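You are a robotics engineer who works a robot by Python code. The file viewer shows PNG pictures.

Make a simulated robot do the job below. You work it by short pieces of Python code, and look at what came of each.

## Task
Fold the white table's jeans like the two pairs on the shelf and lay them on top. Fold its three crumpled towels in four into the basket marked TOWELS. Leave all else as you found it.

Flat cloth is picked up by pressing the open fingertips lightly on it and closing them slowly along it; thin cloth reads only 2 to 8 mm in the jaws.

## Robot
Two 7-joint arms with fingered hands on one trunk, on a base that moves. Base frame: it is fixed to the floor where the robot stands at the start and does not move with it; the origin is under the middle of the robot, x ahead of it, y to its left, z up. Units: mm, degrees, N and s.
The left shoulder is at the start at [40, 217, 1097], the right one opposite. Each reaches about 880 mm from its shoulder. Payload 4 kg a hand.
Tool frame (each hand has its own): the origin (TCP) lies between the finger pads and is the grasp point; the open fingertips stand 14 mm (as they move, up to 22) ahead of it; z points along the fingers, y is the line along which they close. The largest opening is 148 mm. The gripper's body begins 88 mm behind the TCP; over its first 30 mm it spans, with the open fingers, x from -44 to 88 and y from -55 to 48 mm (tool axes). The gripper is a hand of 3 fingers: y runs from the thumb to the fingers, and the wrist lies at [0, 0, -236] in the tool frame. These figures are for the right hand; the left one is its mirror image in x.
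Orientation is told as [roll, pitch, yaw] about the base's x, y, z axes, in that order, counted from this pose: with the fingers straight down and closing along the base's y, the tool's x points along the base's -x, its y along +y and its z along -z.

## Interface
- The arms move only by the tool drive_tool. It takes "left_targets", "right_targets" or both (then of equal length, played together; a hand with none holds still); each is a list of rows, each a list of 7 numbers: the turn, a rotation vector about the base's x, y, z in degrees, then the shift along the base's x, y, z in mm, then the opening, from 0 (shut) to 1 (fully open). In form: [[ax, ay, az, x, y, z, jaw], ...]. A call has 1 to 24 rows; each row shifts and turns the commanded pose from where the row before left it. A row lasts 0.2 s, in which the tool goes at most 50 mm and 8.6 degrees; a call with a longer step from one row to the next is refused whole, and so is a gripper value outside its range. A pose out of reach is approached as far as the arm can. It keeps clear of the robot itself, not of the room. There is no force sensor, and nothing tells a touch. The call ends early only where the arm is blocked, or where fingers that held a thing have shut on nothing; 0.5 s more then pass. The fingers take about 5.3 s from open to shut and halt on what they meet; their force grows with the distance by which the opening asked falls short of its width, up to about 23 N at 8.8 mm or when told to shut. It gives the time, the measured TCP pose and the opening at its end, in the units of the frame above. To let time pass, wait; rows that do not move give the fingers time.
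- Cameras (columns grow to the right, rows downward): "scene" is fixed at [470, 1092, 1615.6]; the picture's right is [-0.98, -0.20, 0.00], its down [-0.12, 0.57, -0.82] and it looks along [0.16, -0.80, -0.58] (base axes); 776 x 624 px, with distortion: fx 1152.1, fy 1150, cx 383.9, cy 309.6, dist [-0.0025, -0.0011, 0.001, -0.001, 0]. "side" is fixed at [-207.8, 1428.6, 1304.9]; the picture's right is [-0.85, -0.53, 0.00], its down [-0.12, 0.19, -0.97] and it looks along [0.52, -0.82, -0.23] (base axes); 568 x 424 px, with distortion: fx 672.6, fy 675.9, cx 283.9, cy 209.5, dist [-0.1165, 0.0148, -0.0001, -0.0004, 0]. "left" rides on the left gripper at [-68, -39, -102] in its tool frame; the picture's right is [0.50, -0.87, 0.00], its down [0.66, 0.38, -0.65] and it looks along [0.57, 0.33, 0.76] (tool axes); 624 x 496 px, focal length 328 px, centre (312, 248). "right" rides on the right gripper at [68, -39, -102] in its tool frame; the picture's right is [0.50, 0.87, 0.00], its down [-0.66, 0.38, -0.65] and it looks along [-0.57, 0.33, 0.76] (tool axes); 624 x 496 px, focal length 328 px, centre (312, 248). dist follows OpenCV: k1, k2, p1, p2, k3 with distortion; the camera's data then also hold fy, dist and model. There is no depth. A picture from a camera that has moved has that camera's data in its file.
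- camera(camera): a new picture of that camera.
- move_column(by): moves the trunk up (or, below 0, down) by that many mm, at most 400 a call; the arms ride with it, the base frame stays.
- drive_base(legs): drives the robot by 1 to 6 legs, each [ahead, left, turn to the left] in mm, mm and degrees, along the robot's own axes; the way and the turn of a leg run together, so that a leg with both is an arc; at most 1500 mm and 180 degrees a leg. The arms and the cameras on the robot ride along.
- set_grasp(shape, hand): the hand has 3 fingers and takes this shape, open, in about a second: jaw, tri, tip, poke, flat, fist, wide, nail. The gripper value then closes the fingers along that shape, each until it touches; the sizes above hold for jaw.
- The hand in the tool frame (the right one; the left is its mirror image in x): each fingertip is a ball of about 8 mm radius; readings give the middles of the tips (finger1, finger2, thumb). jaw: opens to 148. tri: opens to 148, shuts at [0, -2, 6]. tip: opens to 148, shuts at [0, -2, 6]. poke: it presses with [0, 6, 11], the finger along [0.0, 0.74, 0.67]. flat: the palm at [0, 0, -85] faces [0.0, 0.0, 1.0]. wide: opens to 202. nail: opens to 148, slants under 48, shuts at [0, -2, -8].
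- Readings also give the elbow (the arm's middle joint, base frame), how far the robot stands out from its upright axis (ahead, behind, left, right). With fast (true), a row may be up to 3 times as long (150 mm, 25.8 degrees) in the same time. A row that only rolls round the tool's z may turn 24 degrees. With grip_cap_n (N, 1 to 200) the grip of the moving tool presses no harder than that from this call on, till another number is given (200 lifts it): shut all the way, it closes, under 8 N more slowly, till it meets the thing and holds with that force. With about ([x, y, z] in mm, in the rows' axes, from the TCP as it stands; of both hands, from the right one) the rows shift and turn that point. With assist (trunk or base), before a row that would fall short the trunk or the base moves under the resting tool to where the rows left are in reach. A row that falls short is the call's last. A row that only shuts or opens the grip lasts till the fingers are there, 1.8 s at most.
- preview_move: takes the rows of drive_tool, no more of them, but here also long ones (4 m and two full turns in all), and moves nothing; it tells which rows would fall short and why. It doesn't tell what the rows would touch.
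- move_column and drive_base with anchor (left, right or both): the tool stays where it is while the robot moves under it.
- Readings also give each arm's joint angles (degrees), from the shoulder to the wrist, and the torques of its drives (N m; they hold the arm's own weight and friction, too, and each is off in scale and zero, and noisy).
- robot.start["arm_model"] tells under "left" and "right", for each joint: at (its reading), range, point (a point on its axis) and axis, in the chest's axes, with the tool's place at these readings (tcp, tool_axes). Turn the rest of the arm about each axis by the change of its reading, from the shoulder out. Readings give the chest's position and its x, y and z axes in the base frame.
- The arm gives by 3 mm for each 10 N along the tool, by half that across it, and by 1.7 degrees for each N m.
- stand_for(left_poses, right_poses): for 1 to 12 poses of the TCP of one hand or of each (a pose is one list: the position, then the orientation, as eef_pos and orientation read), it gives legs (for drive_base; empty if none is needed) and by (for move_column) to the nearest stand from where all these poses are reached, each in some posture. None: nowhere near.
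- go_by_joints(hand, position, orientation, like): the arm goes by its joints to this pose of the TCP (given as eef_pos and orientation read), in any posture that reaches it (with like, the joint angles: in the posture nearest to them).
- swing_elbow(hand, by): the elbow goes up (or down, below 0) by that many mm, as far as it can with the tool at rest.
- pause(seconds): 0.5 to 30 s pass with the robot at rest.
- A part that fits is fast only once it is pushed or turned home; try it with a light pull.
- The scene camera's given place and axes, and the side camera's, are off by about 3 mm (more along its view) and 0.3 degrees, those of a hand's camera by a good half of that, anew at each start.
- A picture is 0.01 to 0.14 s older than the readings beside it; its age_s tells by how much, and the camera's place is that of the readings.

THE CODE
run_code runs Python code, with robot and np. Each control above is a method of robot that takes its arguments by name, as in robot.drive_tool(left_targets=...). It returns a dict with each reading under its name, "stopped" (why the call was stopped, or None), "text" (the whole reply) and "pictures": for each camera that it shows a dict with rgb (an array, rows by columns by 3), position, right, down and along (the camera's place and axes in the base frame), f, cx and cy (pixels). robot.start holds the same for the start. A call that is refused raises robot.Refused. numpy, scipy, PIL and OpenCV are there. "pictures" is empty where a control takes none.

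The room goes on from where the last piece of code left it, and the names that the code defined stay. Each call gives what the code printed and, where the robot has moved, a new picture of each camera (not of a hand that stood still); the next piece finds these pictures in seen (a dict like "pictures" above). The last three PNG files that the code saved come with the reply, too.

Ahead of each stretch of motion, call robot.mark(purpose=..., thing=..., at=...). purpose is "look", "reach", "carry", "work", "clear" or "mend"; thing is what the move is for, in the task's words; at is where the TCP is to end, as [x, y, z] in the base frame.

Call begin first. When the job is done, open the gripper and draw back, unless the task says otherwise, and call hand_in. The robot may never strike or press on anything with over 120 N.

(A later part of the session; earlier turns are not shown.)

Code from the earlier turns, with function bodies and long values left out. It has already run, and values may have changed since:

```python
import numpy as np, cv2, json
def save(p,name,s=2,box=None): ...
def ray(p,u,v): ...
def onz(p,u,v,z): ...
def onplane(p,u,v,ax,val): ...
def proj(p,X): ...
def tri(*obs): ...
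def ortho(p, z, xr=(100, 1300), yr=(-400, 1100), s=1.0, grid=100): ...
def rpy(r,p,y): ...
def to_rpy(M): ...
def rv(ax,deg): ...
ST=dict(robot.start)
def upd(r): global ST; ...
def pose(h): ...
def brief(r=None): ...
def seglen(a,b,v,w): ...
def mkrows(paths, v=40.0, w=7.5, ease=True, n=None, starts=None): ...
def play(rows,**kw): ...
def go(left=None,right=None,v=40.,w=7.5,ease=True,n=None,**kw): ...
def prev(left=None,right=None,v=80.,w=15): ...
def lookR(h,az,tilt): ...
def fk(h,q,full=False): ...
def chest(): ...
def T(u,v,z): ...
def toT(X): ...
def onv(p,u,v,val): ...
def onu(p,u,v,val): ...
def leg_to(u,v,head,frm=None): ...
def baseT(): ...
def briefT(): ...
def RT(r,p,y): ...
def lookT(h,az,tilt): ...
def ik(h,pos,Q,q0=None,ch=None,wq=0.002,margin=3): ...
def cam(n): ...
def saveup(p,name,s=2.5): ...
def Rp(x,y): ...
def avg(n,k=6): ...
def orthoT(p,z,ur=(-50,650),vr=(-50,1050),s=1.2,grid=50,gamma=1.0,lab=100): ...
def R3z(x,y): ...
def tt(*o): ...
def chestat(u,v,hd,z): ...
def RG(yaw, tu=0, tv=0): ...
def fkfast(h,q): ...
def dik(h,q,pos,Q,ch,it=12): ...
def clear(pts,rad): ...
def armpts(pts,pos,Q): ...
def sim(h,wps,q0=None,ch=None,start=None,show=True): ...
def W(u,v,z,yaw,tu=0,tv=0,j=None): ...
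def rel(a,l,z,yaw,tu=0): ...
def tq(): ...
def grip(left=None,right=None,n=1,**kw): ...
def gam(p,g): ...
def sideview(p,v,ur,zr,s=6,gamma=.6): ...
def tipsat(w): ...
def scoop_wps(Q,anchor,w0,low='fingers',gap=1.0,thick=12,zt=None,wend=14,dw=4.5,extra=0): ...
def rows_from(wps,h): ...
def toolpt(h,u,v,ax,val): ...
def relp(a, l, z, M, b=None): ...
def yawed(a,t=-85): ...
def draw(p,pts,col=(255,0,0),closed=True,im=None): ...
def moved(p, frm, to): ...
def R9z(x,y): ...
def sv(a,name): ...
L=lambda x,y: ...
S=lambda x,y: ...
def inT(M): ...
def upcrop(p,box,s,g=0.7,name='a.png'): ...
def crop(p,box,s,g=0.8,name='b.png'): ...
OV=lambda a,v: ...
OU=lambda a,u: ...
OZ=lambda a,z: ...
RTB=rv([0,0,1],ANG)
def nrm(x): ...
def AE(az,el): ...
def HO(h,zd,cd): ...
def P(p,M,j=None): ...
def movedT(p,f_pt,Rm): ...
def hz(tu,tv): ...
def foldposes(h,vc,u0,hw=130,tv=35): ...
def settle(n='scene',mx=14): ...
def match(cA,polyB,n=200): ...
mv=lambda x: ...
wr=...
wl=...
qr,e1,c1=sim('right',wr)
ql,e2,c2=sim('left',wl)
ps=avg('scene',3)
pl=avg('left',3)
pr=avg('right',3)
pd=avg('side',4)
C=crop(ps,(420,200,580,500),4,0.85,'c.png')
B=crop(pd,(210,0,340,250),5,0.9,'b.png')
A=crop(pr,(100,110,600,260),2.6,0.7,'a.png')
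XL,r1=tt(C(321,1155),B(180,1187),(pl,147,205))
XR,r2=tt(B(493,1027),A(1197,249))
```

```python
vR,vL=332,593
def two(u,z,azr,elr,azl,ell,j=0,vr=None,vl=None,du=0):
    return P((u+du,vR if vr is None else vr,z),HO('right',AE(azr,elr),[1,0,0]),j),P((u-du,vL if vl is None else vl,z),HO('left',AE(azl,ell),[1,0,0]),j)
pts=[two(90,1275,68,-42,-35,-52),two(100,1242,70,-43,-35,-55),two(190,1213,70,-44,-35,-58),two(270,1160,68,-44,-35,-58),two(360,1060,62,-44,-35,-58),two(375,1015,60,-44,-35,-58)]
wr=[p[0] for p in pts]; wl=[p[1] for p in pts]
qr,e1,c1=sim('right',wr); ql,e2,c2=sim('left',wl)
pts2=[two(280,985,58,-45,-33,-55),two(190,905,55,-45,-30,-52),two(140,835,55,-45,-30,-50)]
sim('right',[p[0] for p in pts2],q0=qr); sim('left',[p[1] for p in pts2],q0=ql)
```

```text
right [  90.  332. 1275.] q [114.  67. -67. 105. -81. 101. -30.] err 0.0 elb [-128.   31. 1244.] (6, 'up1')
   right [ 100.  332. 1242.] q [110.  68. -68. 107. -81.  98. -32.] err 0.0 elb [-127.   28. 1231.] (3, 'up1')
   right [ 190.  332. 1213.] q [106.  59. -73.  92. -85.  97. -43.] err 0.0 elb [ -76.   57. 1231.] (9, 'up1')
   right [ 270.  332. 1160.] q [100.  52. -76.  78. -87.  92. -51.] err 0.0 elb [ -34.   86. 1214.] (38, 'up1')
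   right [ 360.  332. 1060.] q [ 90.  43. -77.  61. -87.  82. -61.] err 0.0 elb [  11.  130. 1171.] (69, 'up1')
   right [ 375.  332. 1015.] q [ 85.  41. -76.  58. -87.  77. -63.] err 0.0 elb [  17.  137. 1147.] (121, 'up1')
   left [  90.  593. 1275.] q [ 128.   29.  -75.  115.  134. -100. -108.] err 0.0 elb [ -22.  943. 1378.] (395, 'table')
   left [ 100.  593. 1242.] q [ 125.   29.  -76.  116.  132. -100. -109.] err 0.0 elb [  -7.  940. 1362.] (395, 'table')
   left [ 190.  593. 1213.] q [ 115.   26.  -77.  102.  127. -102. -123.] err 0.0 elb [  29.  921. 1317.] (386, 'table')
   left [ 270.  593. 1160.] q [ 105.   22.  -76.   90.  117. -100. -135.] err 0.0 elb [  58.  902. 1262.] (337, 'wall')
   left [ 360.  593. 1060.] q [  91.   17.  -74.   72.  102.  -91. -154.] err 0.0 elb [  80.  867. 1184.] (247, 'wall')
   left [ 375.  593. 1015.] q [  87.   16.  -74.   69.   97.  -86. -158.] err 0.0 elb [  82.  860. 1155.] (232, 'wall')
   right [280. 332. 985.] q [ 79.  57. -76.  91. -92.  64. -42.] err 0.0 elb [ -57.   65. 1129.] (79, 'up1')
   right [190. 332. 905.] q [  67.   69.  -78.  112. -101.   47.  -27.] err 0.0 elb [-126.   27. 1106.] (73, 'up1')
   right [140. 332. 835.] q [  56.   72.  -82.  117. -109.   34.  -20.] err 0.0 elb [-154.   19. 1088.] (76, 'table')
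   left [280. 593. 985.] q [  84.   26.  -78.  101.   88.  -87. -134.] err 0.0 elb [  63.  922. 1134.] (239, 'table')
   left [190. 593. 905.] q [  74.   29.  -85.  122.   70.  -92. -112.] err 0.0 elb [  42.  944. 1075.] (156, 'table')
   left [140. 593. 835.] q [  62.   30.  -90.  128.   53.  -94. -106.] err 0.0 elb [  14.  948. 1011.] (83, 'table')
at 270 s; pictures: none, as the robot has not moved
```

```python
vR,vL=362,623
pts=[two(95,1275,58,-45,-35,-52),two(105,1242,58,-46,-35,-55),two(190,1213,58,-47,-35,-58),two(270,1160,58,-47,-35,-58),two(360,1060,56,-47,-38,-58),two(375,1015,55,-47,-38,-58)]
wr=[p[0] for p in pts]; wl=[p[1] for p in pts]
qr,e1,c1=sim('right',wr); ql,e2,c2=sim('left',wl)
if max(e1,e2)<3 and min(c1[0],c2[0])>25:
    robot.mark(purpose='work',thing='orange towel',at=list(T(375,vL,1015)))
    r=go(left=wl,right=wr,v=20,w=6); briefT()
```

```text
right [  95.  362. 1275.] q [118.  63. -68. 111. -89.  98. -20.] err 0.0 elb [-113.   43. 1262.] (18, 'up1')
   right [ 105.  362. 1242.] q [114.  64. -69. 114. -90.  94. -20.] err 0.0 elb [-113.   39. 1248.] (14, 'up1')
   right [ 190.  362. 1213.] q [109.  58. -74. 101. -93.  91. -29.] err 0.0 elb [ -71.   63. 1242.] (21, 'up1')
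   right [ 270.  362. 1160.] q [102.  51. -76.  88. -94.  85. -38.] err 0.0 elb [ -32.   89. 1221.] (43, 'up1')
   right [ 360.  362. 1060.] q [ 91.  42. -78.  69. -94.  76. -50.] err 0.0 elb [  14.  133. 1176.] (71, 'up1')
   right [ 375.  362. 1015.] q [ 86.  41. -78.  66. -94.  72. -52.] err 0.0 elb [  20.  142. 1152.] (123, 'up1')
   left [  95.  623. 1275.] q [ 127.   34.  -74.  116.  136. -101. -111.] err 0.0 elb [ -29.  969. 1366.] (395, 'table')
   left [ 105.  623. 1242.] q [ 124.   33.  -75.  117.  134. -101. -112.] err 0.0 elb [ -15.  967. 1350.] (395, 'table')
   left [ 190.  623. 1213.] q [ 115.   30.  -76.  103.  128. -103. -125.] err 0.0 elb [  21.  946. 1310.] (386, 'table')
   left [ 270.  623. 1160.] q [ 104.   26.  -75.   92.  118. -101. -137.] err 0.0 elb [  51.  926. 1256.] (337, 'wall')
   left [ 360.  623. 1060.] q [  90.   20.  -72.   73.  105.  -91. -156.] err 0.0 elb [  75.  891. 1178.] (245, 'wall')
   left [ 375.  623. 1015.] q [  86.   19.  -71.   70.  100.  -87. -161.] err 0.0 elb [  77.  884. 1150.] (230, 'wall')
at 270 s; pictures: none, as the robot has not moved
```

```python
vR,vL=375,636
pts=[two(100,1275,45,-46,-35,-52),two(110,1242,45,-47,-35,-55),two(195,1213,48,-48,-35,-58),two(275,1160,52,-48,-35,-58),two(365,1060,54,-47,-38,-58),two(380,1015,55,-47,-38,-58)]
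wr=[p[0] for p in pts]; wl=[p[1] for p in pts]
qr,e1,c1=sim('right',wr); ql,e2,c2=sim('left',wl,show=False); print(e2,c2)
if max(e1,e2)<3 and min(c1[0],c2[0])>30:
    robot.mark(purpose='work',thing='orange towel',at=list(T(380,vL,1015)))
    r=go(left=wl,right=wr,v=20,w=6); briefT()
```

```text
right [ 100.  375. 1275.] q [122.  60. -70. 117. -97.  98. -13.] err 0.0 elb [-107.   53. 1280.] (28, 'up1')
   right [ 110.  375. 1242.] q [118.  62. -71. 120. -99.  95. -12.] err 0.0 elb [-105.   48. 1265.] (23, 'up1')
   right [ 195.  375. 1213.] q [ 111.   56.  -75.  106. -100.   90.  -22.] err 0.0 elb [ -66.   69. 1253.] (29, 'up1')
   right [ 275.  375. 1160.] q [103.  50. -78.  91. -99.  83. -32.] err 0.0 elb [ -27.   95. 1227.] (49, 'up1')
   right [ 365.  375. 1060.] q [ 91.  41. -78.  70. -96.  74. -46.] err 0.0 elb [  18.  139. 1176.] (77, 'up1')
   right [ 380.  375. 1015.] q [ 86.  39. -78.  65. -94.  72. -51.] err 0.0 elb [  27.  151. 1152.] (130, 'up1')
0.013172521649406708 (225, 'wall')
at 270 s; pictures: none, as the robot has not moved
```

```python
b=baseT(); print(b)
ch=chestat(-317.3,576.4,0.1,1064)
vR,vL=375,636
pts=[two(110,1262,48,-44,-35,-50),two(120,1240,48,-46,-35,-52),two(200,1213,50,-46,-35,-55),two(275,1160,52,-47,-35,-58),two(365,1060,54,-47,-38,-58),two(380,1015,55,-47,-38,-58)]
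wr=[p[0] for p in pts]; wl=[p[1] for p in pts]
dz=np.array([0,0,100.])
sR=(np.array(ST['right_eef_pos'])-dz,rpy(*ST['right_orientation']) if False else pose('right')[1])
print(type(pose('right')), [type(x) for x in pose('right')])
sL=(np.array(ST['left_eef_pos'])-dz,pose('left')[1])
qr,e1,c1=sim('right',wr,ch=ch,start=sR); ql,e2,c2=sim('left',wl,ch=ch,start=sL)
pts2=[two(290,985,55,-45,-33,-55),two(200,905,55,-45,-30,-52),two(150,835,55,-45,-30,-50)]
sim('right',[p[0] for p in pts2],q0=qr,ch=ch); sim('left',[p[1] for p in pts2],q0=ql,ch=ch)
```

```text
[np.float64(-317.3), np.float64(576.4), 0.1]
<class 'tuple'> [<class 'numpy.ndarray'>, <class 'numpy.ndarray'>]
   right [ 110.  375. 1262.] q [129.  54. -71.  99. -96. 106. -22.] err 0.0 elb [-102.   82. 1224.] (56, 'up1')
   right [ 120.  375. 1240.] q [127.  54. -72. 100. -96. 105. -24.] err 0.0 elb [ -97.   81. 1217.] (57, 'up1')
   right [ 200.  375. 1213.] q [120.  49. -75.  89. -98. 100. -31.] err 0.0 elb [ -61.  101. 1204.] (63, 'up1')
   right [ 275.  375. 1160.] q [113.  44. -77.  78. -98.  95. -40.] err 0.0 elb [ -24.  125. 1182.] (84, 'up1')
   right [ 365.  375. 1060.] q [101.  37. -78.  60. -96.  87. -52.] err 0.0 elb [  22.  165. 1133.] (114, 'up1')
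   right [ 380.  375. 1015.] q [ 97.  36. -77.  58. -95.  84. -55.] err 0.0 elb [  30.  171. 1108.] (168, 'up1')
   left [ 110.  636. 1262.] q [ 133.   31.  -73.   99.  143. -109. -119.] err 0.0 elb [ -50.  958. 1295.] (323, 'table')
   left [ 120.  636. 1240.] q [ 130.   31.  -73.  100.  142. -109. -120.] err 0.0 elb [ -40.  957. 1285.] (322, 'table')
   left [ 200.  636. 1213.] q [ 122.   27.  -74.   87.  137. -111. -131.] err 0.0 elb [  -2.  931. 1255.] (313, 'table')
   left [ 275.  636. 1160.] q [ 114.   22.  -73.   75.  129. -110. -142.] err 0.0 elb [  34.  902. 1215.] (294, 'table')
   left [ 365.  636. 1060.] q [ 100.   17.  -70.   60.  115. -101. -160.] err 0.0 elb [  67.  870. 1142.] (240, 'wall')
   left [ 380.  636. 1015.] q [  96.   16.  -70.   60.  110.  -96. -163.] err 0.0 elb [  73.  869. 1114.] (225, 'wall')
   right [290. 375. 985.] q [ 90.  51. -74.  91. -98.  74. -34.] err 0.0 elb [ -31.   92. 1075.] (136, 'pink')
   right [200. 375. 905.] q [  79.   64.  -75.  115. -104.   61.  -19.] err 0.0 elb [ -94.   45. 1038.] (74, 'tray')
   right [150. 375. 835.] q [  69.   69.  -78.  124. -113.   50.  -10.] err 0.0 elb [-130.   29. 1015.] (40, 'tray')
   left [290. 636. 985.] q [  93.   29.  -74.   96.  103.  -93. -140.] err 0.0 elb [  50.  944. 1094.] (220, 'table')
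   left [200. 636. 905.] q [  86.   36.  -79.  123.   87.  -93. -118.] err 0.0 elb [  31.  981. 1048.] (156, 'table')
   left [150. 636. 835.] q [  75.   37.  -84.  134.   72.  -95. -107.] err 0.0 elb [ 17. 990. 992.] (83, 'table')
at 270 s; pictures: none, as the robot has not moved
```

```python
robot.mark(purpose='work',thing='orange towel',at=list(T(380,vL,1015)))
upd(robot.move_column(by=-100))
qr,e1,c1=sim('right',wr,show=False); ql,e2,c2=sim('left',wl,show=False); print(e1,c1,e2,c2)
if max(e1,e2)<3 and min(c1[0],c2[0])>30:
    r=go(left=wl,right=wr,v=20,w=6); briefT()
```

```text
0.02796980792373316 (52, 'up1') 0.014886220051026813 (225, 'wall')
left T [ 381.   635.8 1014.2] rpyT [-31.2  -9.1  37.1] open 0.0 elbowT [  76.2  879.3 1111. ] q [95.6, 18.1, -68.7, 64.4, 109.7, -96.8, -160.4]
right T [ 381.8  375.  1014. ] rpyT [-42.9  -2.1 142.6] open 0.0 elbowT [  29.8  160.9 1108. ] q [96.6, 37.3, -76.7, 61.7, -96.2, 83.1, -51.6]
baseT [-317.3  576.4    0.1] chest z 1064.8 t 277.7 stopped None
at 278 s; pictures: scene, right, left, side
```

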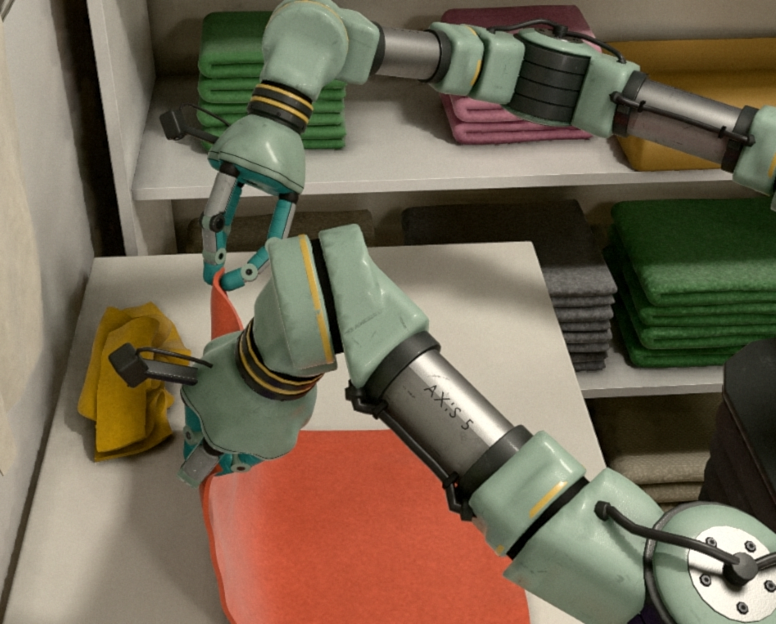

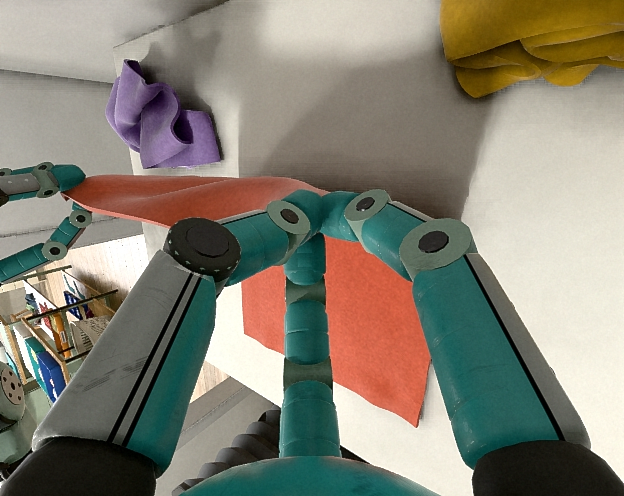

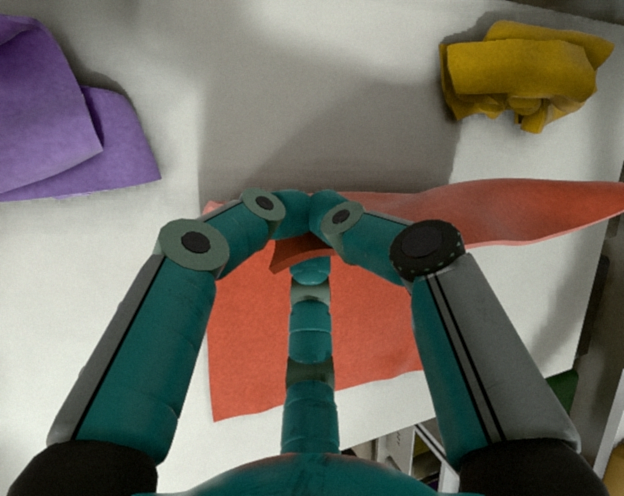

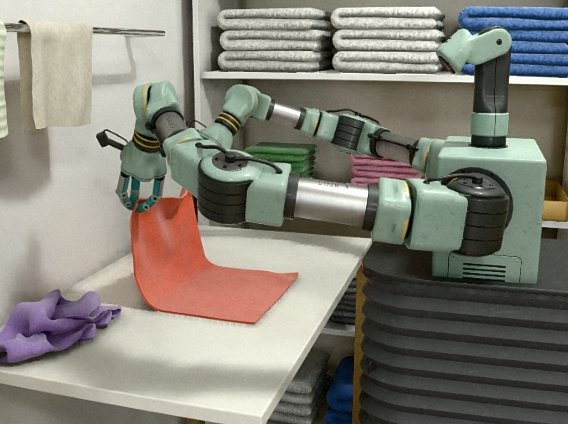

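```python
ps=avg('scene',2); pl=avg('left',3); pr=avg('right',3); pd=avg('side',3)
sv(orthoT(pl,803,(40,460),(300,720),2.2,50),'a.png'); sv(orthoT(pr,803,(40,460),(300,720),2.2,50),'b.png')
print('L',OZ((pl,214,421),803),OZ((pr,244,333),803),OZ((pd,255,323),801))
print('R',tt((pr,417,427),(pd,298,273)))
print(purple:=OZ((pl,161,179),805), OZ((pl,103,151),815))
```

```text
L [115. 676. 803.] [113. 680. 803.] [117. 667. 801.]
R (array([109.9, 383. , 811.1]), [1.1, 1.1])
[389. 699. 805.] [413. 739. 815.]
at 278 s; pictures: a.png, b.png
```

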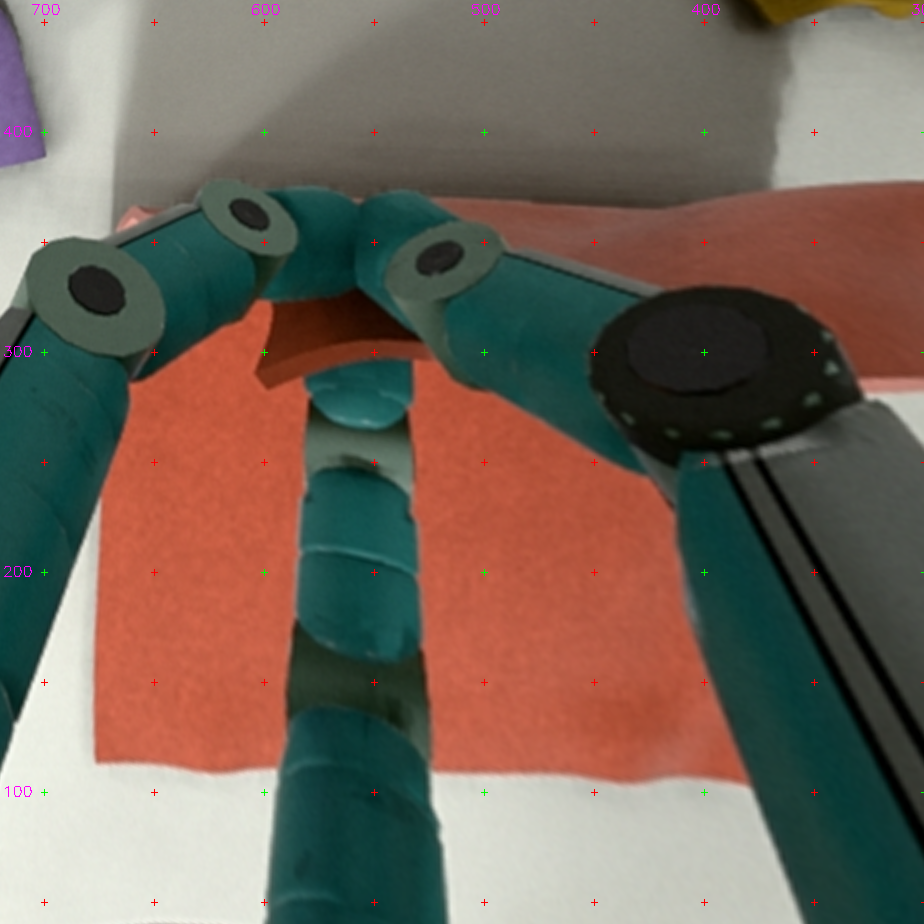

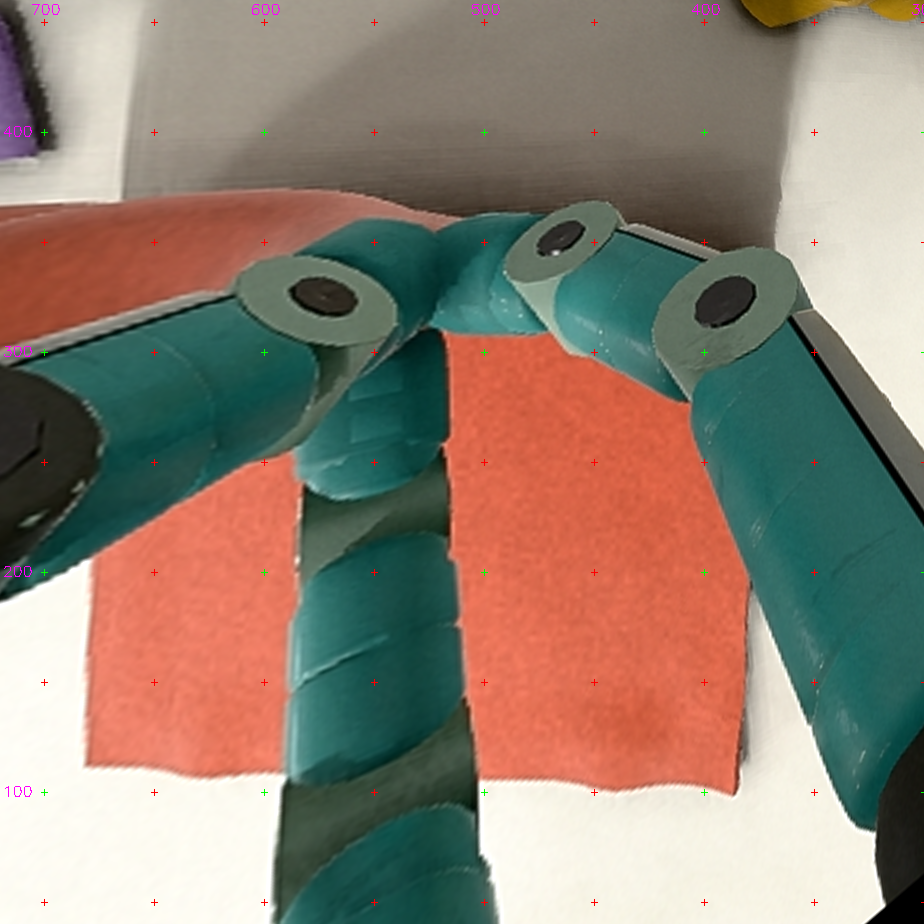

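```python
def tipP(h,p,az,el,j=0,cd=[1,0,0]):
    zd=AE(az,el); return P(np.array(p,float)-6*zd,HO(h,zd,cd),j)
path=[(312,998),(228,950),(165,876),(140,838)]
wr=[tipP('right',(u-5,v,z),a,e) for (u,z),v,a,e in zip(path,[385,390,393,394],[55,55,55,55],[-46,-46,-46,-46])]
wl=[tipP('left',(u+5,v,z),a,e) for (u,z),v,a,e in zip(path,[643,650,655,657],[-35,-32,-28,-25],[-56,-54,-52,-52])]
qr,e1,c1=sim('right',wr); ql,e2,c2=sim('left',wl)
if max(e1,e2)<3 and min(c1[0],c2[0])>30:
    robot.mark(purpose='work',thing='orange towel',at=list(T(140,657,838)))
    r=go(left=wl,right=wr,v=20,w=6); briefT()
```

```text
right [ 305.  382. 1002.] q [ 93.  49. -75.  88. -99.  77. -35.] err 0.0 elb [ -12.  102. 1087.] (135, 'up1')
   right [221. 387. 954.] q [  87.   59.  -74.  111. -104.   69.  -19.] err 0.0 elb [ -63.   58. 1060.] (100, 'pink')
   right [158. 390. 880.] q [  77.   67.  -76.  126. -113.   59.   -8.] err 0.0 elb [-105.   34. 1031.] (59, 'tray')
   right [133. 391. 842.] q [  71.   69.  -78.  130. -119.   54.   -2.] err 0.0 elb [-121.   28. 1018.] (42, 'tray')
   left [ 314.  645. 1003.] q [  94.   28.  -71.   89.  107.  -96. -145.] err 0.0 elb [  59.  936. 1099.] (225, 'table')
   left [230. 652. 955.] q [  90.   37.  -75.  115.   99.  -94. -127.] err 0.0 elb [  35.  985. 1076.] (207, 'table')
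   left [167. 657. 881.] q [  82.   40.  -80.  133.   84.  -97. -111.] err 0.0 elb [  22. 1002. 1032.] (131, 'table')
   left [142. 659. 843.] q [  78.   39.  -84.  138.   77. -101. -105.] err 0.0 elb [  20.  998. 1007.] (93, 'table')
left T [142.4 658.1 842.1] rpyT [-34.1 -17.3  41. ] open 0.0 elbowT [  21.2  999.2 1011. ] q [79.5, 39.0, -85.5, 138.5, 77.7, -100.8, -103.9]
right T [132.3 390.2 842.4] rpyT [-43.9  -2.2 142.9] open 0.0 elbowT [-125.    28.2 1021. ] q [72.0, 69.3, -79.1, 130.9, -118.8, 53.4, -2.7]
baseT [-317.3  576.4    0.1] chest z 1063.4 t 282.9 stopped None
at 283 s; pictures: scene, right, left, side
```

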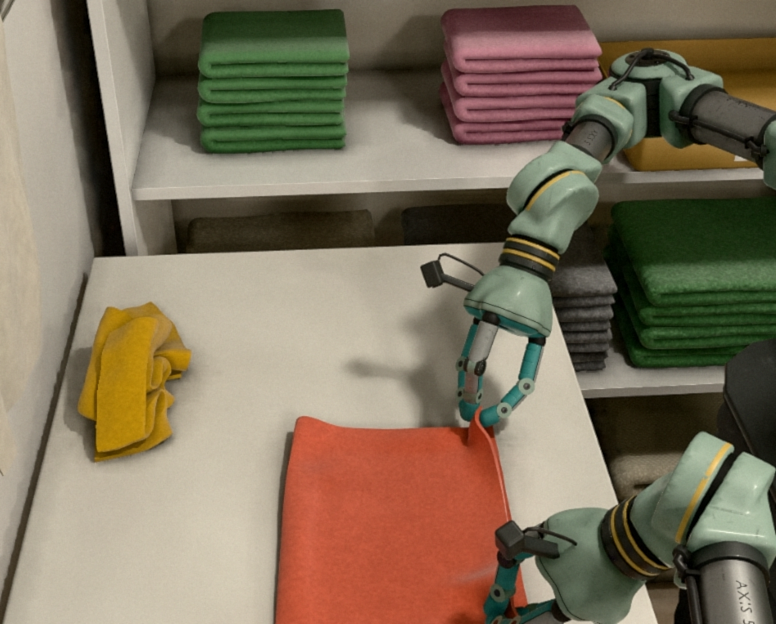

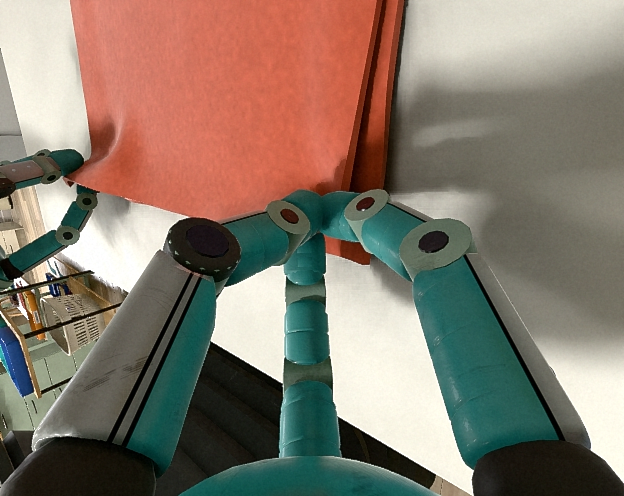

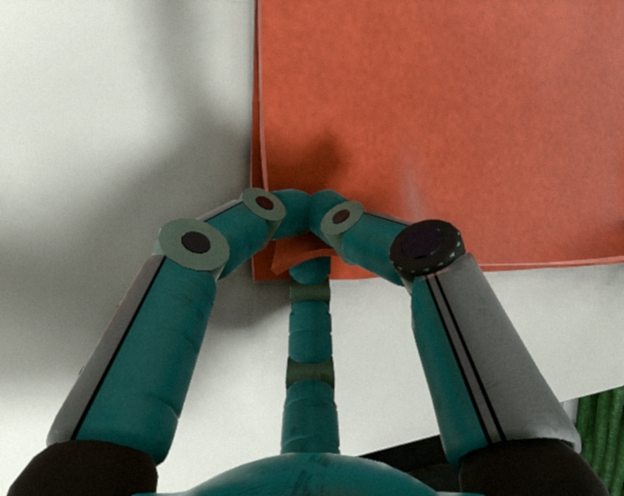

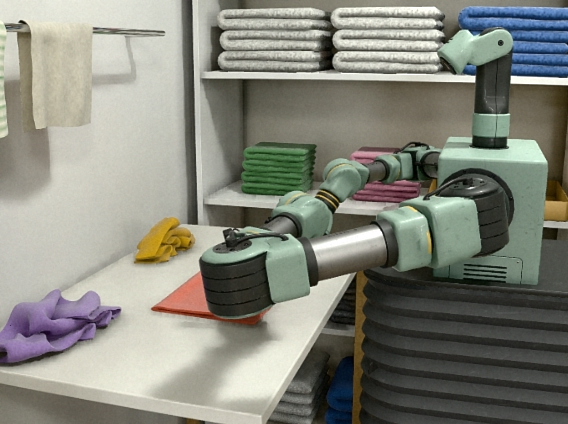

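```python
ps=avg('scene',3); pl=avg('left',3); pr=avg('right',3)
sv(orthoT(pl,806,(60,260),(440,720),4,25,lab=50),'a.png'); sv(orthoT(pr,806,(60,300),(340,700),3,25,lab=50),'b.png')
C=crop(ps,(260,380,580,624),3.5,0.9,'c.png')
```

```text
at 283 s; pictures: a.png, b.png, c.png
```

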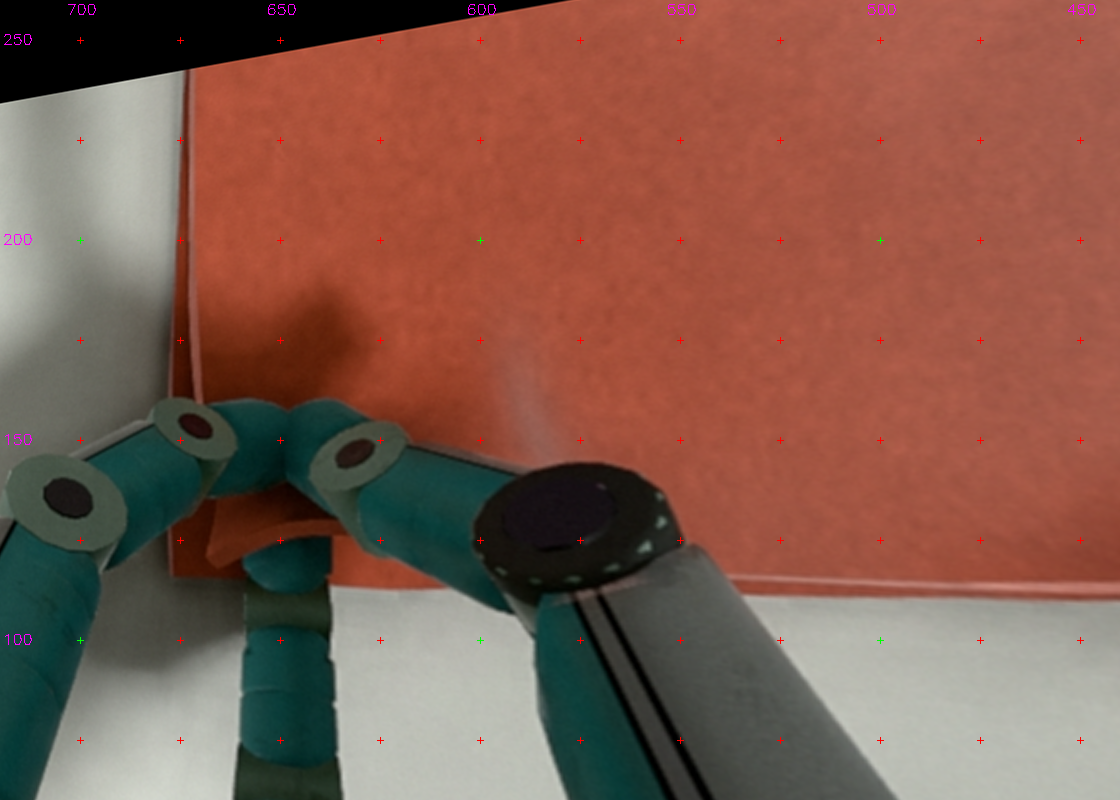

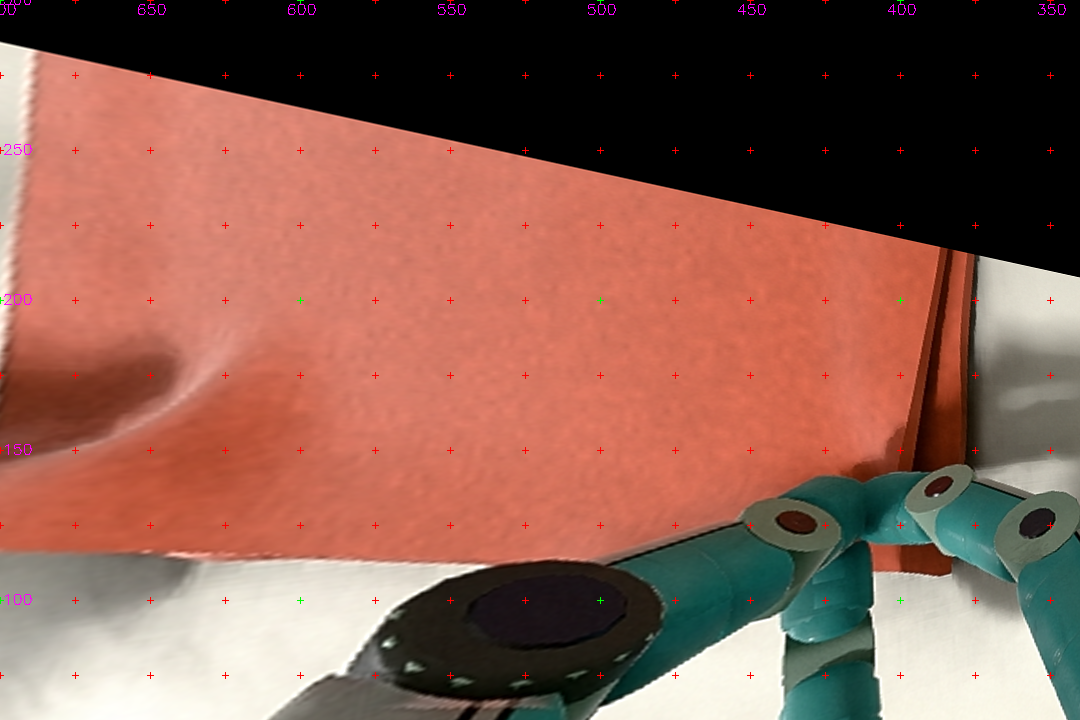

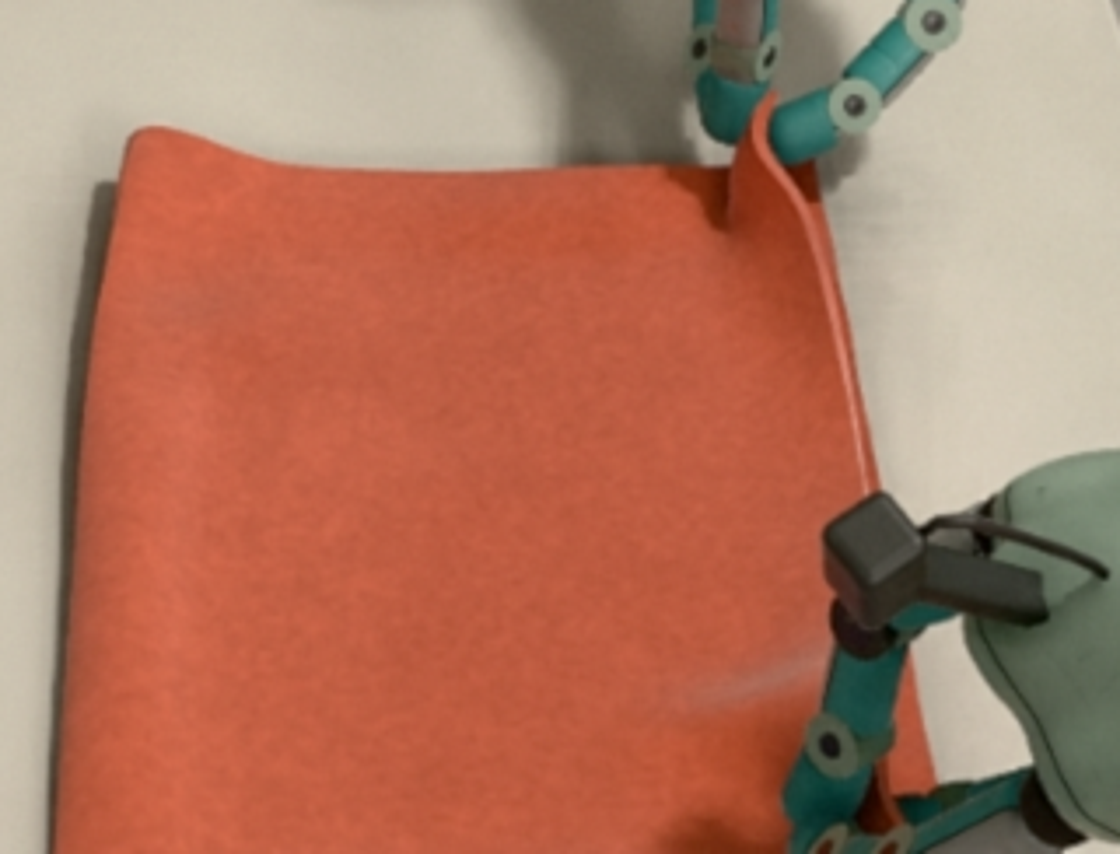

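```python
DOWN=[0,0,-1]
qR=np.array(ST['right_joint angles']); qL=np.array(ST['left_joint angles'])
def midposes(z,uN=125,uF=316,vm=528,tilt=0):
    Rx=rv(RTB@np.array([1,0,0.]),-tilt)
    return P((uN,vm,z),Rx@HO('right',DOWN,AE(240,0))),P((uF,vm,z),Rx@HO('left',DOWN,AE(-60,0)))
print(RTB.T@midposes(900,tilt=60)[0][1][:,2])
for st in [(-290,720,-45,1064),(-290,760,-55,1064),(-290,800,-60,1064)]:
    ch=chestat(*st); print(st)
    ps_=[midposes(950),midposes(819),midposes(1000,tilt=20)]
    sim('right',[p[0] for p in ps_],q0=np.array([100,40,-75,100,-120,110,30.]),ch=ch)
    sim('left',[p[1] for p in ps_],q0=np.array([100,40,-75,100,120,-110,-130.]),ch=ch)
```

```text
[-0.  -0.9 -0.5]
(-290, 720, -45, 1064)
   right [125. 528. 950.] q [ 101.  -12.  -82.   72. -123.  122.   58.] err 0.0 elb [-102.  372. 1140.] (185, 'up1')
   right [125. 528. 819.] q [  87.  -11.  -88.   77. -130.  112.   66.] err 0.0 elb [-100.  362. 1047.] (95, 'table')
   right [ 125.  528. 1000.] q [ 116.  -20.  -91.   68. -126.  130.   54.] err 0.0 elb [ -97.  440. 1209.] (121, 'table')
   left [316. 528. 950.] q [  97.   40.  -80.   75.  142. -134. -169.] err 0.0 elb [ 246.  788. 1110.] (212, 'table')
   left [316. 528. 819.] q [  73.   39.  -61.   80.  122. -133. -171.] err 0.1 elb [242. 790. 991.] (95, 'table')
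   left [ 316.  528. 1000.] q [  86.   47.  -53.   86.  135. -131. -169.] err 0.0 elb [ 254.  834. 1068.] (121, 'table')
(-290, 760, -55, 1064)
   right [125. 528. 950.] q [ 103.  -21.  -84.   59. -121.  120.   45.] err 0.0 elb [-135.  434. 1145.] (226, 'table')
   right [125. 528. 819.] q [  88.  -20.  -89.   64. -128.  110.   53.] err 0.0 elb [-133.  420. 1054.] (95, 'table')
   right [ 125.  528. 1000.] q [ 117.  -22.  -91.   67. -120.  120.   53.] err 33.2 elb [-146.  461. 1213.] (121, 'table')
   left [316. 528. 950.] q [  98.   49.  -81.   79.  143. -134. -165.] err 0.0 elb [ 265.  792. 1108.] (210, 'table')
   left [316. 528. 819.] q [  75.   50.  -67.   83.  123. -124. -171.] err 0.1 elb [ 265.  799. 1012.] (95, 'table')
   left [ 316.  528. 1000.] q [  90.   58.  -60.   90.  135. -125. -169.] err 0.0 elb [ 273.  846. 1081.] (121, 'table')
(-290, 800, -60, 1064)
   right [125. 528. 950.] q [ 108.  -22.  -94.   54. -105.  110.   41.] err 16.0 elb [-163.  473. 1167.] (226, 'table')
   right [125. 528. 819.] q [  88.  -22.  -90.   58. -126.  108.   45.] err 13.6 elb [-155.  459. 1056.] (95, 'table')
   right [ 125.  528. 1000.] q [ 116.  -22.  -92.   65. -119.  116.   48.] err 46.8 elb [-171.  488. 1209.] (121, 'table')
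   left [316. 528. 950.] q [  98.   51.  -81.   76.  142. -135. -164.] err 0.0 elb [ 268.  792. 1108.] (209, 'table')
   left [316. 528. 819.] q [  76.   52.  -68.   81.  122. -123. -171.] err 0.0 elb [ 269.  801. 1016.] (95, 'table')
   left [ 316.  528. 1000.] q [  91.   60.  -61.   88.  133. -124. -168.] err 0.0 elb [ 279.  849. 1083.] (121, 'table')
at 283 s; pictures: none, as the robot has not moved
```

```python
def midposes(z,uN=125,uF=316,vm=528,tilt=0,cr=240,cl=-60,conv=0):
    Rx=rv(RTB@np.array([1,0,0.]),-tilt)
    return P((uN,vm,z),Rx@HO('right',hz(conv,0),AE(cr,0))),P((uF,vm,z),Rx@HO('left',hz(-conv,0),AE(cl,0)))
for st in [(-290,720,-30,1064)]:
    ch=chestat(*st); print(st)
    for cl,q0 in [(-60,[100,40,-75,100,-60,110,40.]),(180,[100,40,-75,100,120,-110,0.]),(60,[100,40,-75,100,120,-110,-60.])]:
        ps_=[midposes(950,cl=cl),midposes(819,cl=cl),midposes(1000,tilt=20,cl=cl)]
        if cl==-60: sim('right',[p[0] for p in ps_],q0=np.array([100,40,-75,100,-120,110,30.]),ch=ch)
        sim('left',[p[1] for p in ps_],q0=np.array(q0),ch=ch)
for st in [(-300,480,-90,1064),(-300,400,-90,1000)]:
    ch=chestat(*st); print('TRAY',st)
    for cl,q0 in [(-60,[100,40,-75,100,-100,90,-20.]),(-60,[100,40,-75,100,80,-90,-150.])]:
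        kw=dict(uN=-372,uF=-190,cl=cl)
        ps_=[midposes(1100,vm=-40,tilt=60,**kw),midposes(1040,vm=-310,tilt=68,**kw),midposes(960,vm=-280,tilt=60,**kw),midposes(895,vm=-210,tilt=50,**kw)]
        if q0[5]>0: sim('right',[p[0] for p in ps_],q0=np.array([100,40,-75,100,-100,90,0.]),ch=ch)
        sim('left',[p[1] for p in ps_],q0=np.array(q0),ch=ch)
```

```text
(-290, 720, -30, 1064)
   right [125. 528. 950.] q [  99.    6.  -81.   88. -125.  125.   70.] err 0.0 elb [ -60.  326. 1130.] (190, 'up1')
   right [125. 528. 819.] q [  85.    7.  -85.   92. -133.  116.   76.] err 0.0 elb [ -59.  319. 1036.] (95, 'table')
   right [ 125.  528. 1000.] q [ 114.   -4.  -92.   83. -127.  134.   64.] err 0.0 elb [ -54.  395. 1212.] (121, 'table')
   left [316. 528. 950.] q [ 107.   15. -103.   53. -109.  114.  -90.] err 0.2 elb [ 182.  772. 1163.] (224, 'wall')
   left [316. 528. 819.] q [  93.   17. -101.   59. -113.  100.  -80.] err 0.0 elb [ 198.  780. 1083.] (95, 'table')
   left [ 316.  528. 1000.] q [ 105.   28.  -89.   69. -105.  101.  -79.] err 0.0 elb [ 202.  855. 1155.] (121, 'table')
   left [316. 528. 950.] q [ 104.   15.  -98.   53.  143. -117.   47.] err 0.0 elb [ 185.  772. 1153.] (224, 'wall')
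   left [316. 528. 819.] q [  92.   17.  -98.   59.  128. -103.   43.] err 0.0 elb [ 198.  781. 1075.] (95, 'table')
   left [ 316.  528. 1000.] q [ 105.   28.  -88.   69.  137. -102.   44.] err 0.0 elb [ 203.  855. 1153.] (121, 'table')
   left [316. 528. 950.] q [ 100.   15.  -86.   53.  139. -126.  -67.] err 0.2 elb [ 189.  771. 1131.] (224, 'table')
   left [316. 528. 819.] q [  87.   18.  -85.   59.  122. -112.  -72.] err 0.0 elb [ 198.  781. 1048.] (95, 'table')
   left [ 316.  528. 1000.] q [  99.   28.  -75.   69.  133. -111.  -71.] err 0.0 elb [ 208.  847. 1124.] (121, 'table')
TRAY (-300, 480, -90, 1064)
   right [-372.  -40. 1100.] q [ 125.   26.  -98.  127. -154.  108.   38.] err 0.0 elb [-649.  162. 1258.] (14, 'up1')
   right [-372. -310. 1040.] q [ 101.   15.  -98.   72. -162.   68.   28.] err 0.0 elb [-585.   90. 1128.] (6, 'panel')
   right [-372. -280.  960.] q [  97.   17. -100.   78. -161.   72.   30.] err 0.0 elb [-596.   89. 1103.] (6, 'panel')
   right [-372. -210.  895.] q [  96.   21. -103.   91. -158.   80.   32.] err 0.0 elb [-618.   93. 1094.] (-5, 'tray')
   left [-190.  -40. 1100.] q [ 122.   33.  -94.  130. -156.  110.   32.] err 0.0 elb [  89.  169. 1234.] (17, 'up1')
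   left [-190. -310. 1040.] q [ 100.   21.  -96.   75. -162.   66.   27.] err 0.1 elb [  16.   97. 1124.] (20, 'up1')
   left [-190. -280.  960.] q [  96.   23.  -99.   81. -161.   70.   28.] err 0.0 elb [  28.   98. 1099.] (35, 'pink')
   left [-190. -210.  895.] q [  95.   26. -102.   94. -158.   78.   30.] err 0.0 elb [  51.  105. 1091.] (-5, 'tray')
   left [-190.  -40. 1100.] q [ 115.   33.  -86.  130.   98. -119.  -76.] err 0.2 elb [  89.  154. 1206.] (-5, 'up1')
   left [-190. -310. 1040.] q [  92.   20.  -82.   75.   51.  -73. -124.] err 0.0 elb [  16.   93. 1083.] (20, 'up1')
   left [-190. -280.  960.] q [  87.   23.  -83.   81.   55.  -78. -120.] err 0.0 elb [  29.   96. 1053.] (31, 'pink')
   left [-190. -210.  895.] q [  84.   27.  -85.   94.   64.  -89. -111.] err 0.0 elb [  54.  107. 1035.] (-5, 'tray')
TRAY (-300, 400, -90, 1000)
   right [-372.  -40. 1100.] q [ 137.   25.  -90.  131. -140.  114.   38.] err 0.0 elb [-647.  132. 1253.] (-39, 'panel')
   right [-372. -310. 1040.] q [ 112.   21. -100.   92. -160.   82.   30.] err 0.0 elb [-620.   37. 1128.] (-33, 'panel')
   right [-372. -280.  960.] q [ 108.   22. -102.   98. -159.   86.   33.] err 0.0 elb [-629.   31. 1104.] (-33, 'panel')
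   right [-372. -210.  895.] q [ 107.   24. -104.  110. -156.   93.   37.] err 0.0 elb [-640.   32. 1095.] (-28, 'panel')
   left [-190.  -40. 1100.] q [ 135.   33.  -87.  135. -142.  117.   32.] err 0.0 elb [  88.  136. 1230.] (-6, 'up1')
   left [-190. -310. 1040.] q [ 109.   27.  -95.   94. -162.   83.   25.] err 0.0 elb [  54.   43. 1109.] (20, 'up1')
   left [-190. -280.  960.] q [ 105.   29.  -98.  101. -161.   86.   28.] err 0.0 elb [  64.   40. 1085.] (22, 'pink')
   left [-190. -210.  895.] q [ 104.   31. -100.  113. -159.   94.   31.] err 0.0 elb [  78.   45. 1075.] (-5, 'tray')
   left [-190.  -40. 1100.] q [ 134.   33.  -87.  135.  116. -117.  -70.] err 0.0 elb [  88.  135. 1229.] (2, 'up1')
   left [-190. -310. 1040.] q [  99.   27.  -80.   94.   64.  -92. -113.] err 0.0 elb [  53.   30. 1061.] (20, 'up1')
   left [-190. -280.  960.] q [  95.   29.  -83.  101.   68.  -96. -107.] err 0.0 elb [  64.   31. 1034.] (16, 'pink')
   left [-190. -210.  895.] q [  93.   31.  -86.  113.   79. -105.  -95.] err 0.0 elb [  80.   38. 1024.] (-5, 'tray')
at 283 s; pictures: none, as the robot has not moved
```

```python
robot.mark(purpose='work',thing='orange towel',at=list(T(139,659,830)))
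r=go(left=[tipP('left',(139,659,829),-25,-52)],right=[tipP('right',(127,392,829),55,-46)],v=8,w=5)
robot.mark(purpose='clear',thing='orange towel',at=list(T(130,670,960)))
wl=[tipP('left',(137,660,831),-25,-52,0.1),tipP('left',(128,663,842),-25,-52,0.2),tipP('left',(120,668,875),-25,-56,0.3),tipP('left',(150,660,970),-15,-68,0.4,AE(40,0))]
wr=[tipP('right',(125,391,831),55,-46,0.1),tipP('right',(116,388,842),55,-46,0.2),tipP('right',(108,388,875),55,-52,0.3),tipP('right',(120,420,970),50,-68,0.4,AE(-40,0))]
qr,e1,c1=sim('right',wr); ql,e2,c2=sim('left',wl)
if max(e1,e2)<3 and min(c1[0],c2[0])>25:
    r=go(left=wl,right=wr,v=25,w=7); briefT()
```

```text
right [123. 388. 835.] q [  70.   70.  -79.  132. -120.   52.   -2.] err 0.0 elb [-131.   24. 1017.] (39, 'tray')
   right [114. 385. 846.] q [  71.   71.  -79.  134. -119.   53.   -2.] err 0.0 elb [-138.   20. 1023.] (41, 'tray')
   right [106. 385. 880.] q [  80.   69.  -78.  135. -116.   67.   -5.] err 0.0 elb [-120.   27. 1043.] (50, 'tray')
   right [119. 418. 976.] q [ 100.   50.  -76.  124. -113.  102.   25.] err 0.0 elb [ -25.   97. 1116.] (76, 'tray')
   left [134. 662. 836.] q [  78.   40.  -86.  139.   76. -101. -104.] err 0.1 elb [  15. 1002. 1005.] (86, 'table')
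   left [125. 665. 847.] q [  80.   40.  -86.  142.   78. -102. -102.] err 0.0 elb [  16. 1004. 1015.] (97, 'table')
   left [117. 669. 880.] q [  88.   40.  -85.  141.   91. -103. -102.] err 0.0 elb [  20. 1003. 1057.] (116, 'table')
   left [148. 661. 976.] q [ 109.   32.  -87.  120.  122. -105.  -76.] err 0.0 elb [  29.  960. 1171.] (153, 'table')
left T [147.6 660.7 975.7] rpyT [-22.1  -1.2  72.7] open 58.9 elbowT [  29.2  960.7 1175. ] q [109.3, 32.0, -87.4, 121.5, 122.1, -105.0, -74.1]
right T [118.2 418.9 975.6] rpyT [-19.3 -10.7 111.5] open 59.8 elbowT [ -25.1   97.2 1118. ] q [99.9, 50.2, -74.8, 125.4, -114.0, 102.8, 25.8]
baseT [-317.3  576.4    0.1] chest z 1065.3 t 286.0 stopped None
at 286 s; pictures: scene, right, left, side
```

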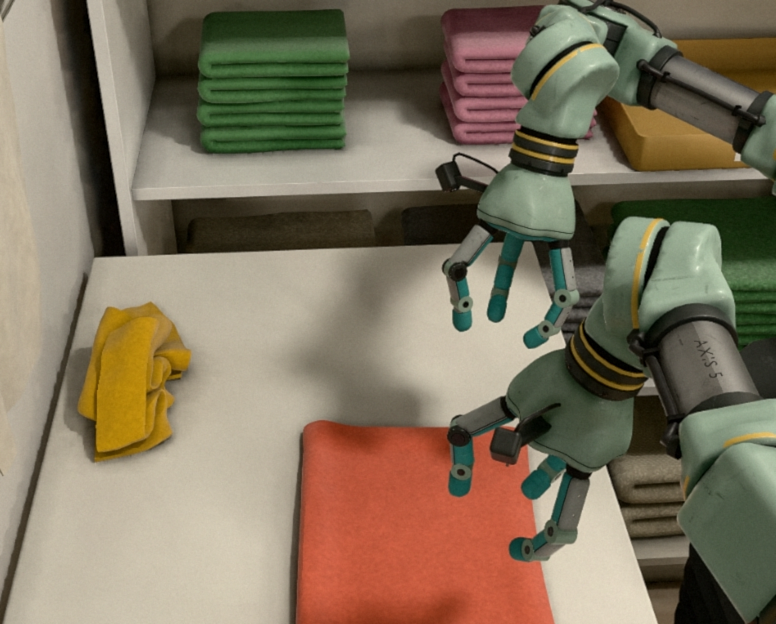

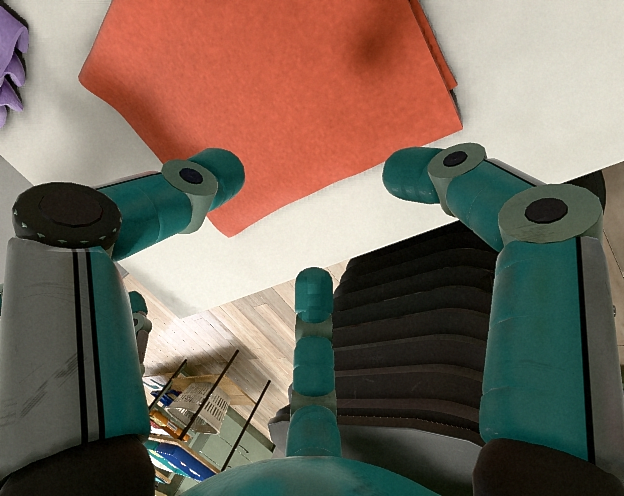

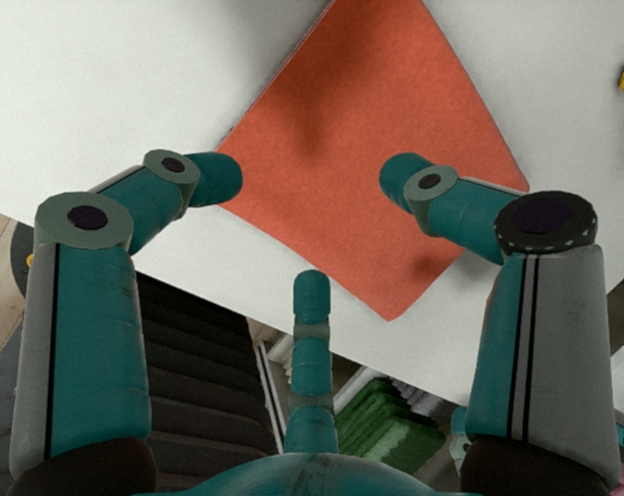

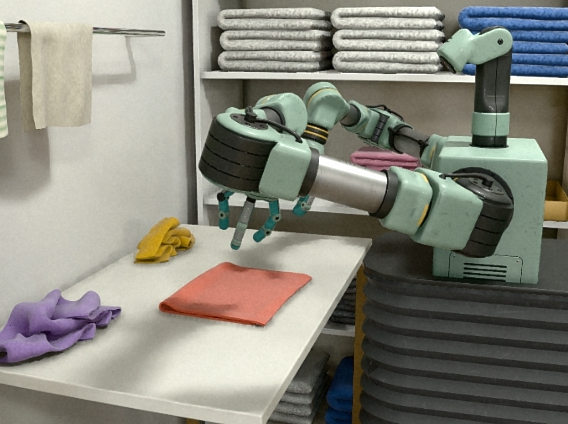

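```python
ps=avg('scene',3); pl=avg('left',4); pr=avg('right',4); pd=avg('side',4)
sv(orthoT(pl,807,(40,380),(340,720),3,25,lab=50),'a.png'); sv(orthoT(pr,807,(40,380),(340,720),3,25,lab=50),'b.png')
B=crop(pd,(145,245,325,340),7,0.9,'c.png')
```

```text
at 286 s; pictures: a.png, b.png, c.png
```

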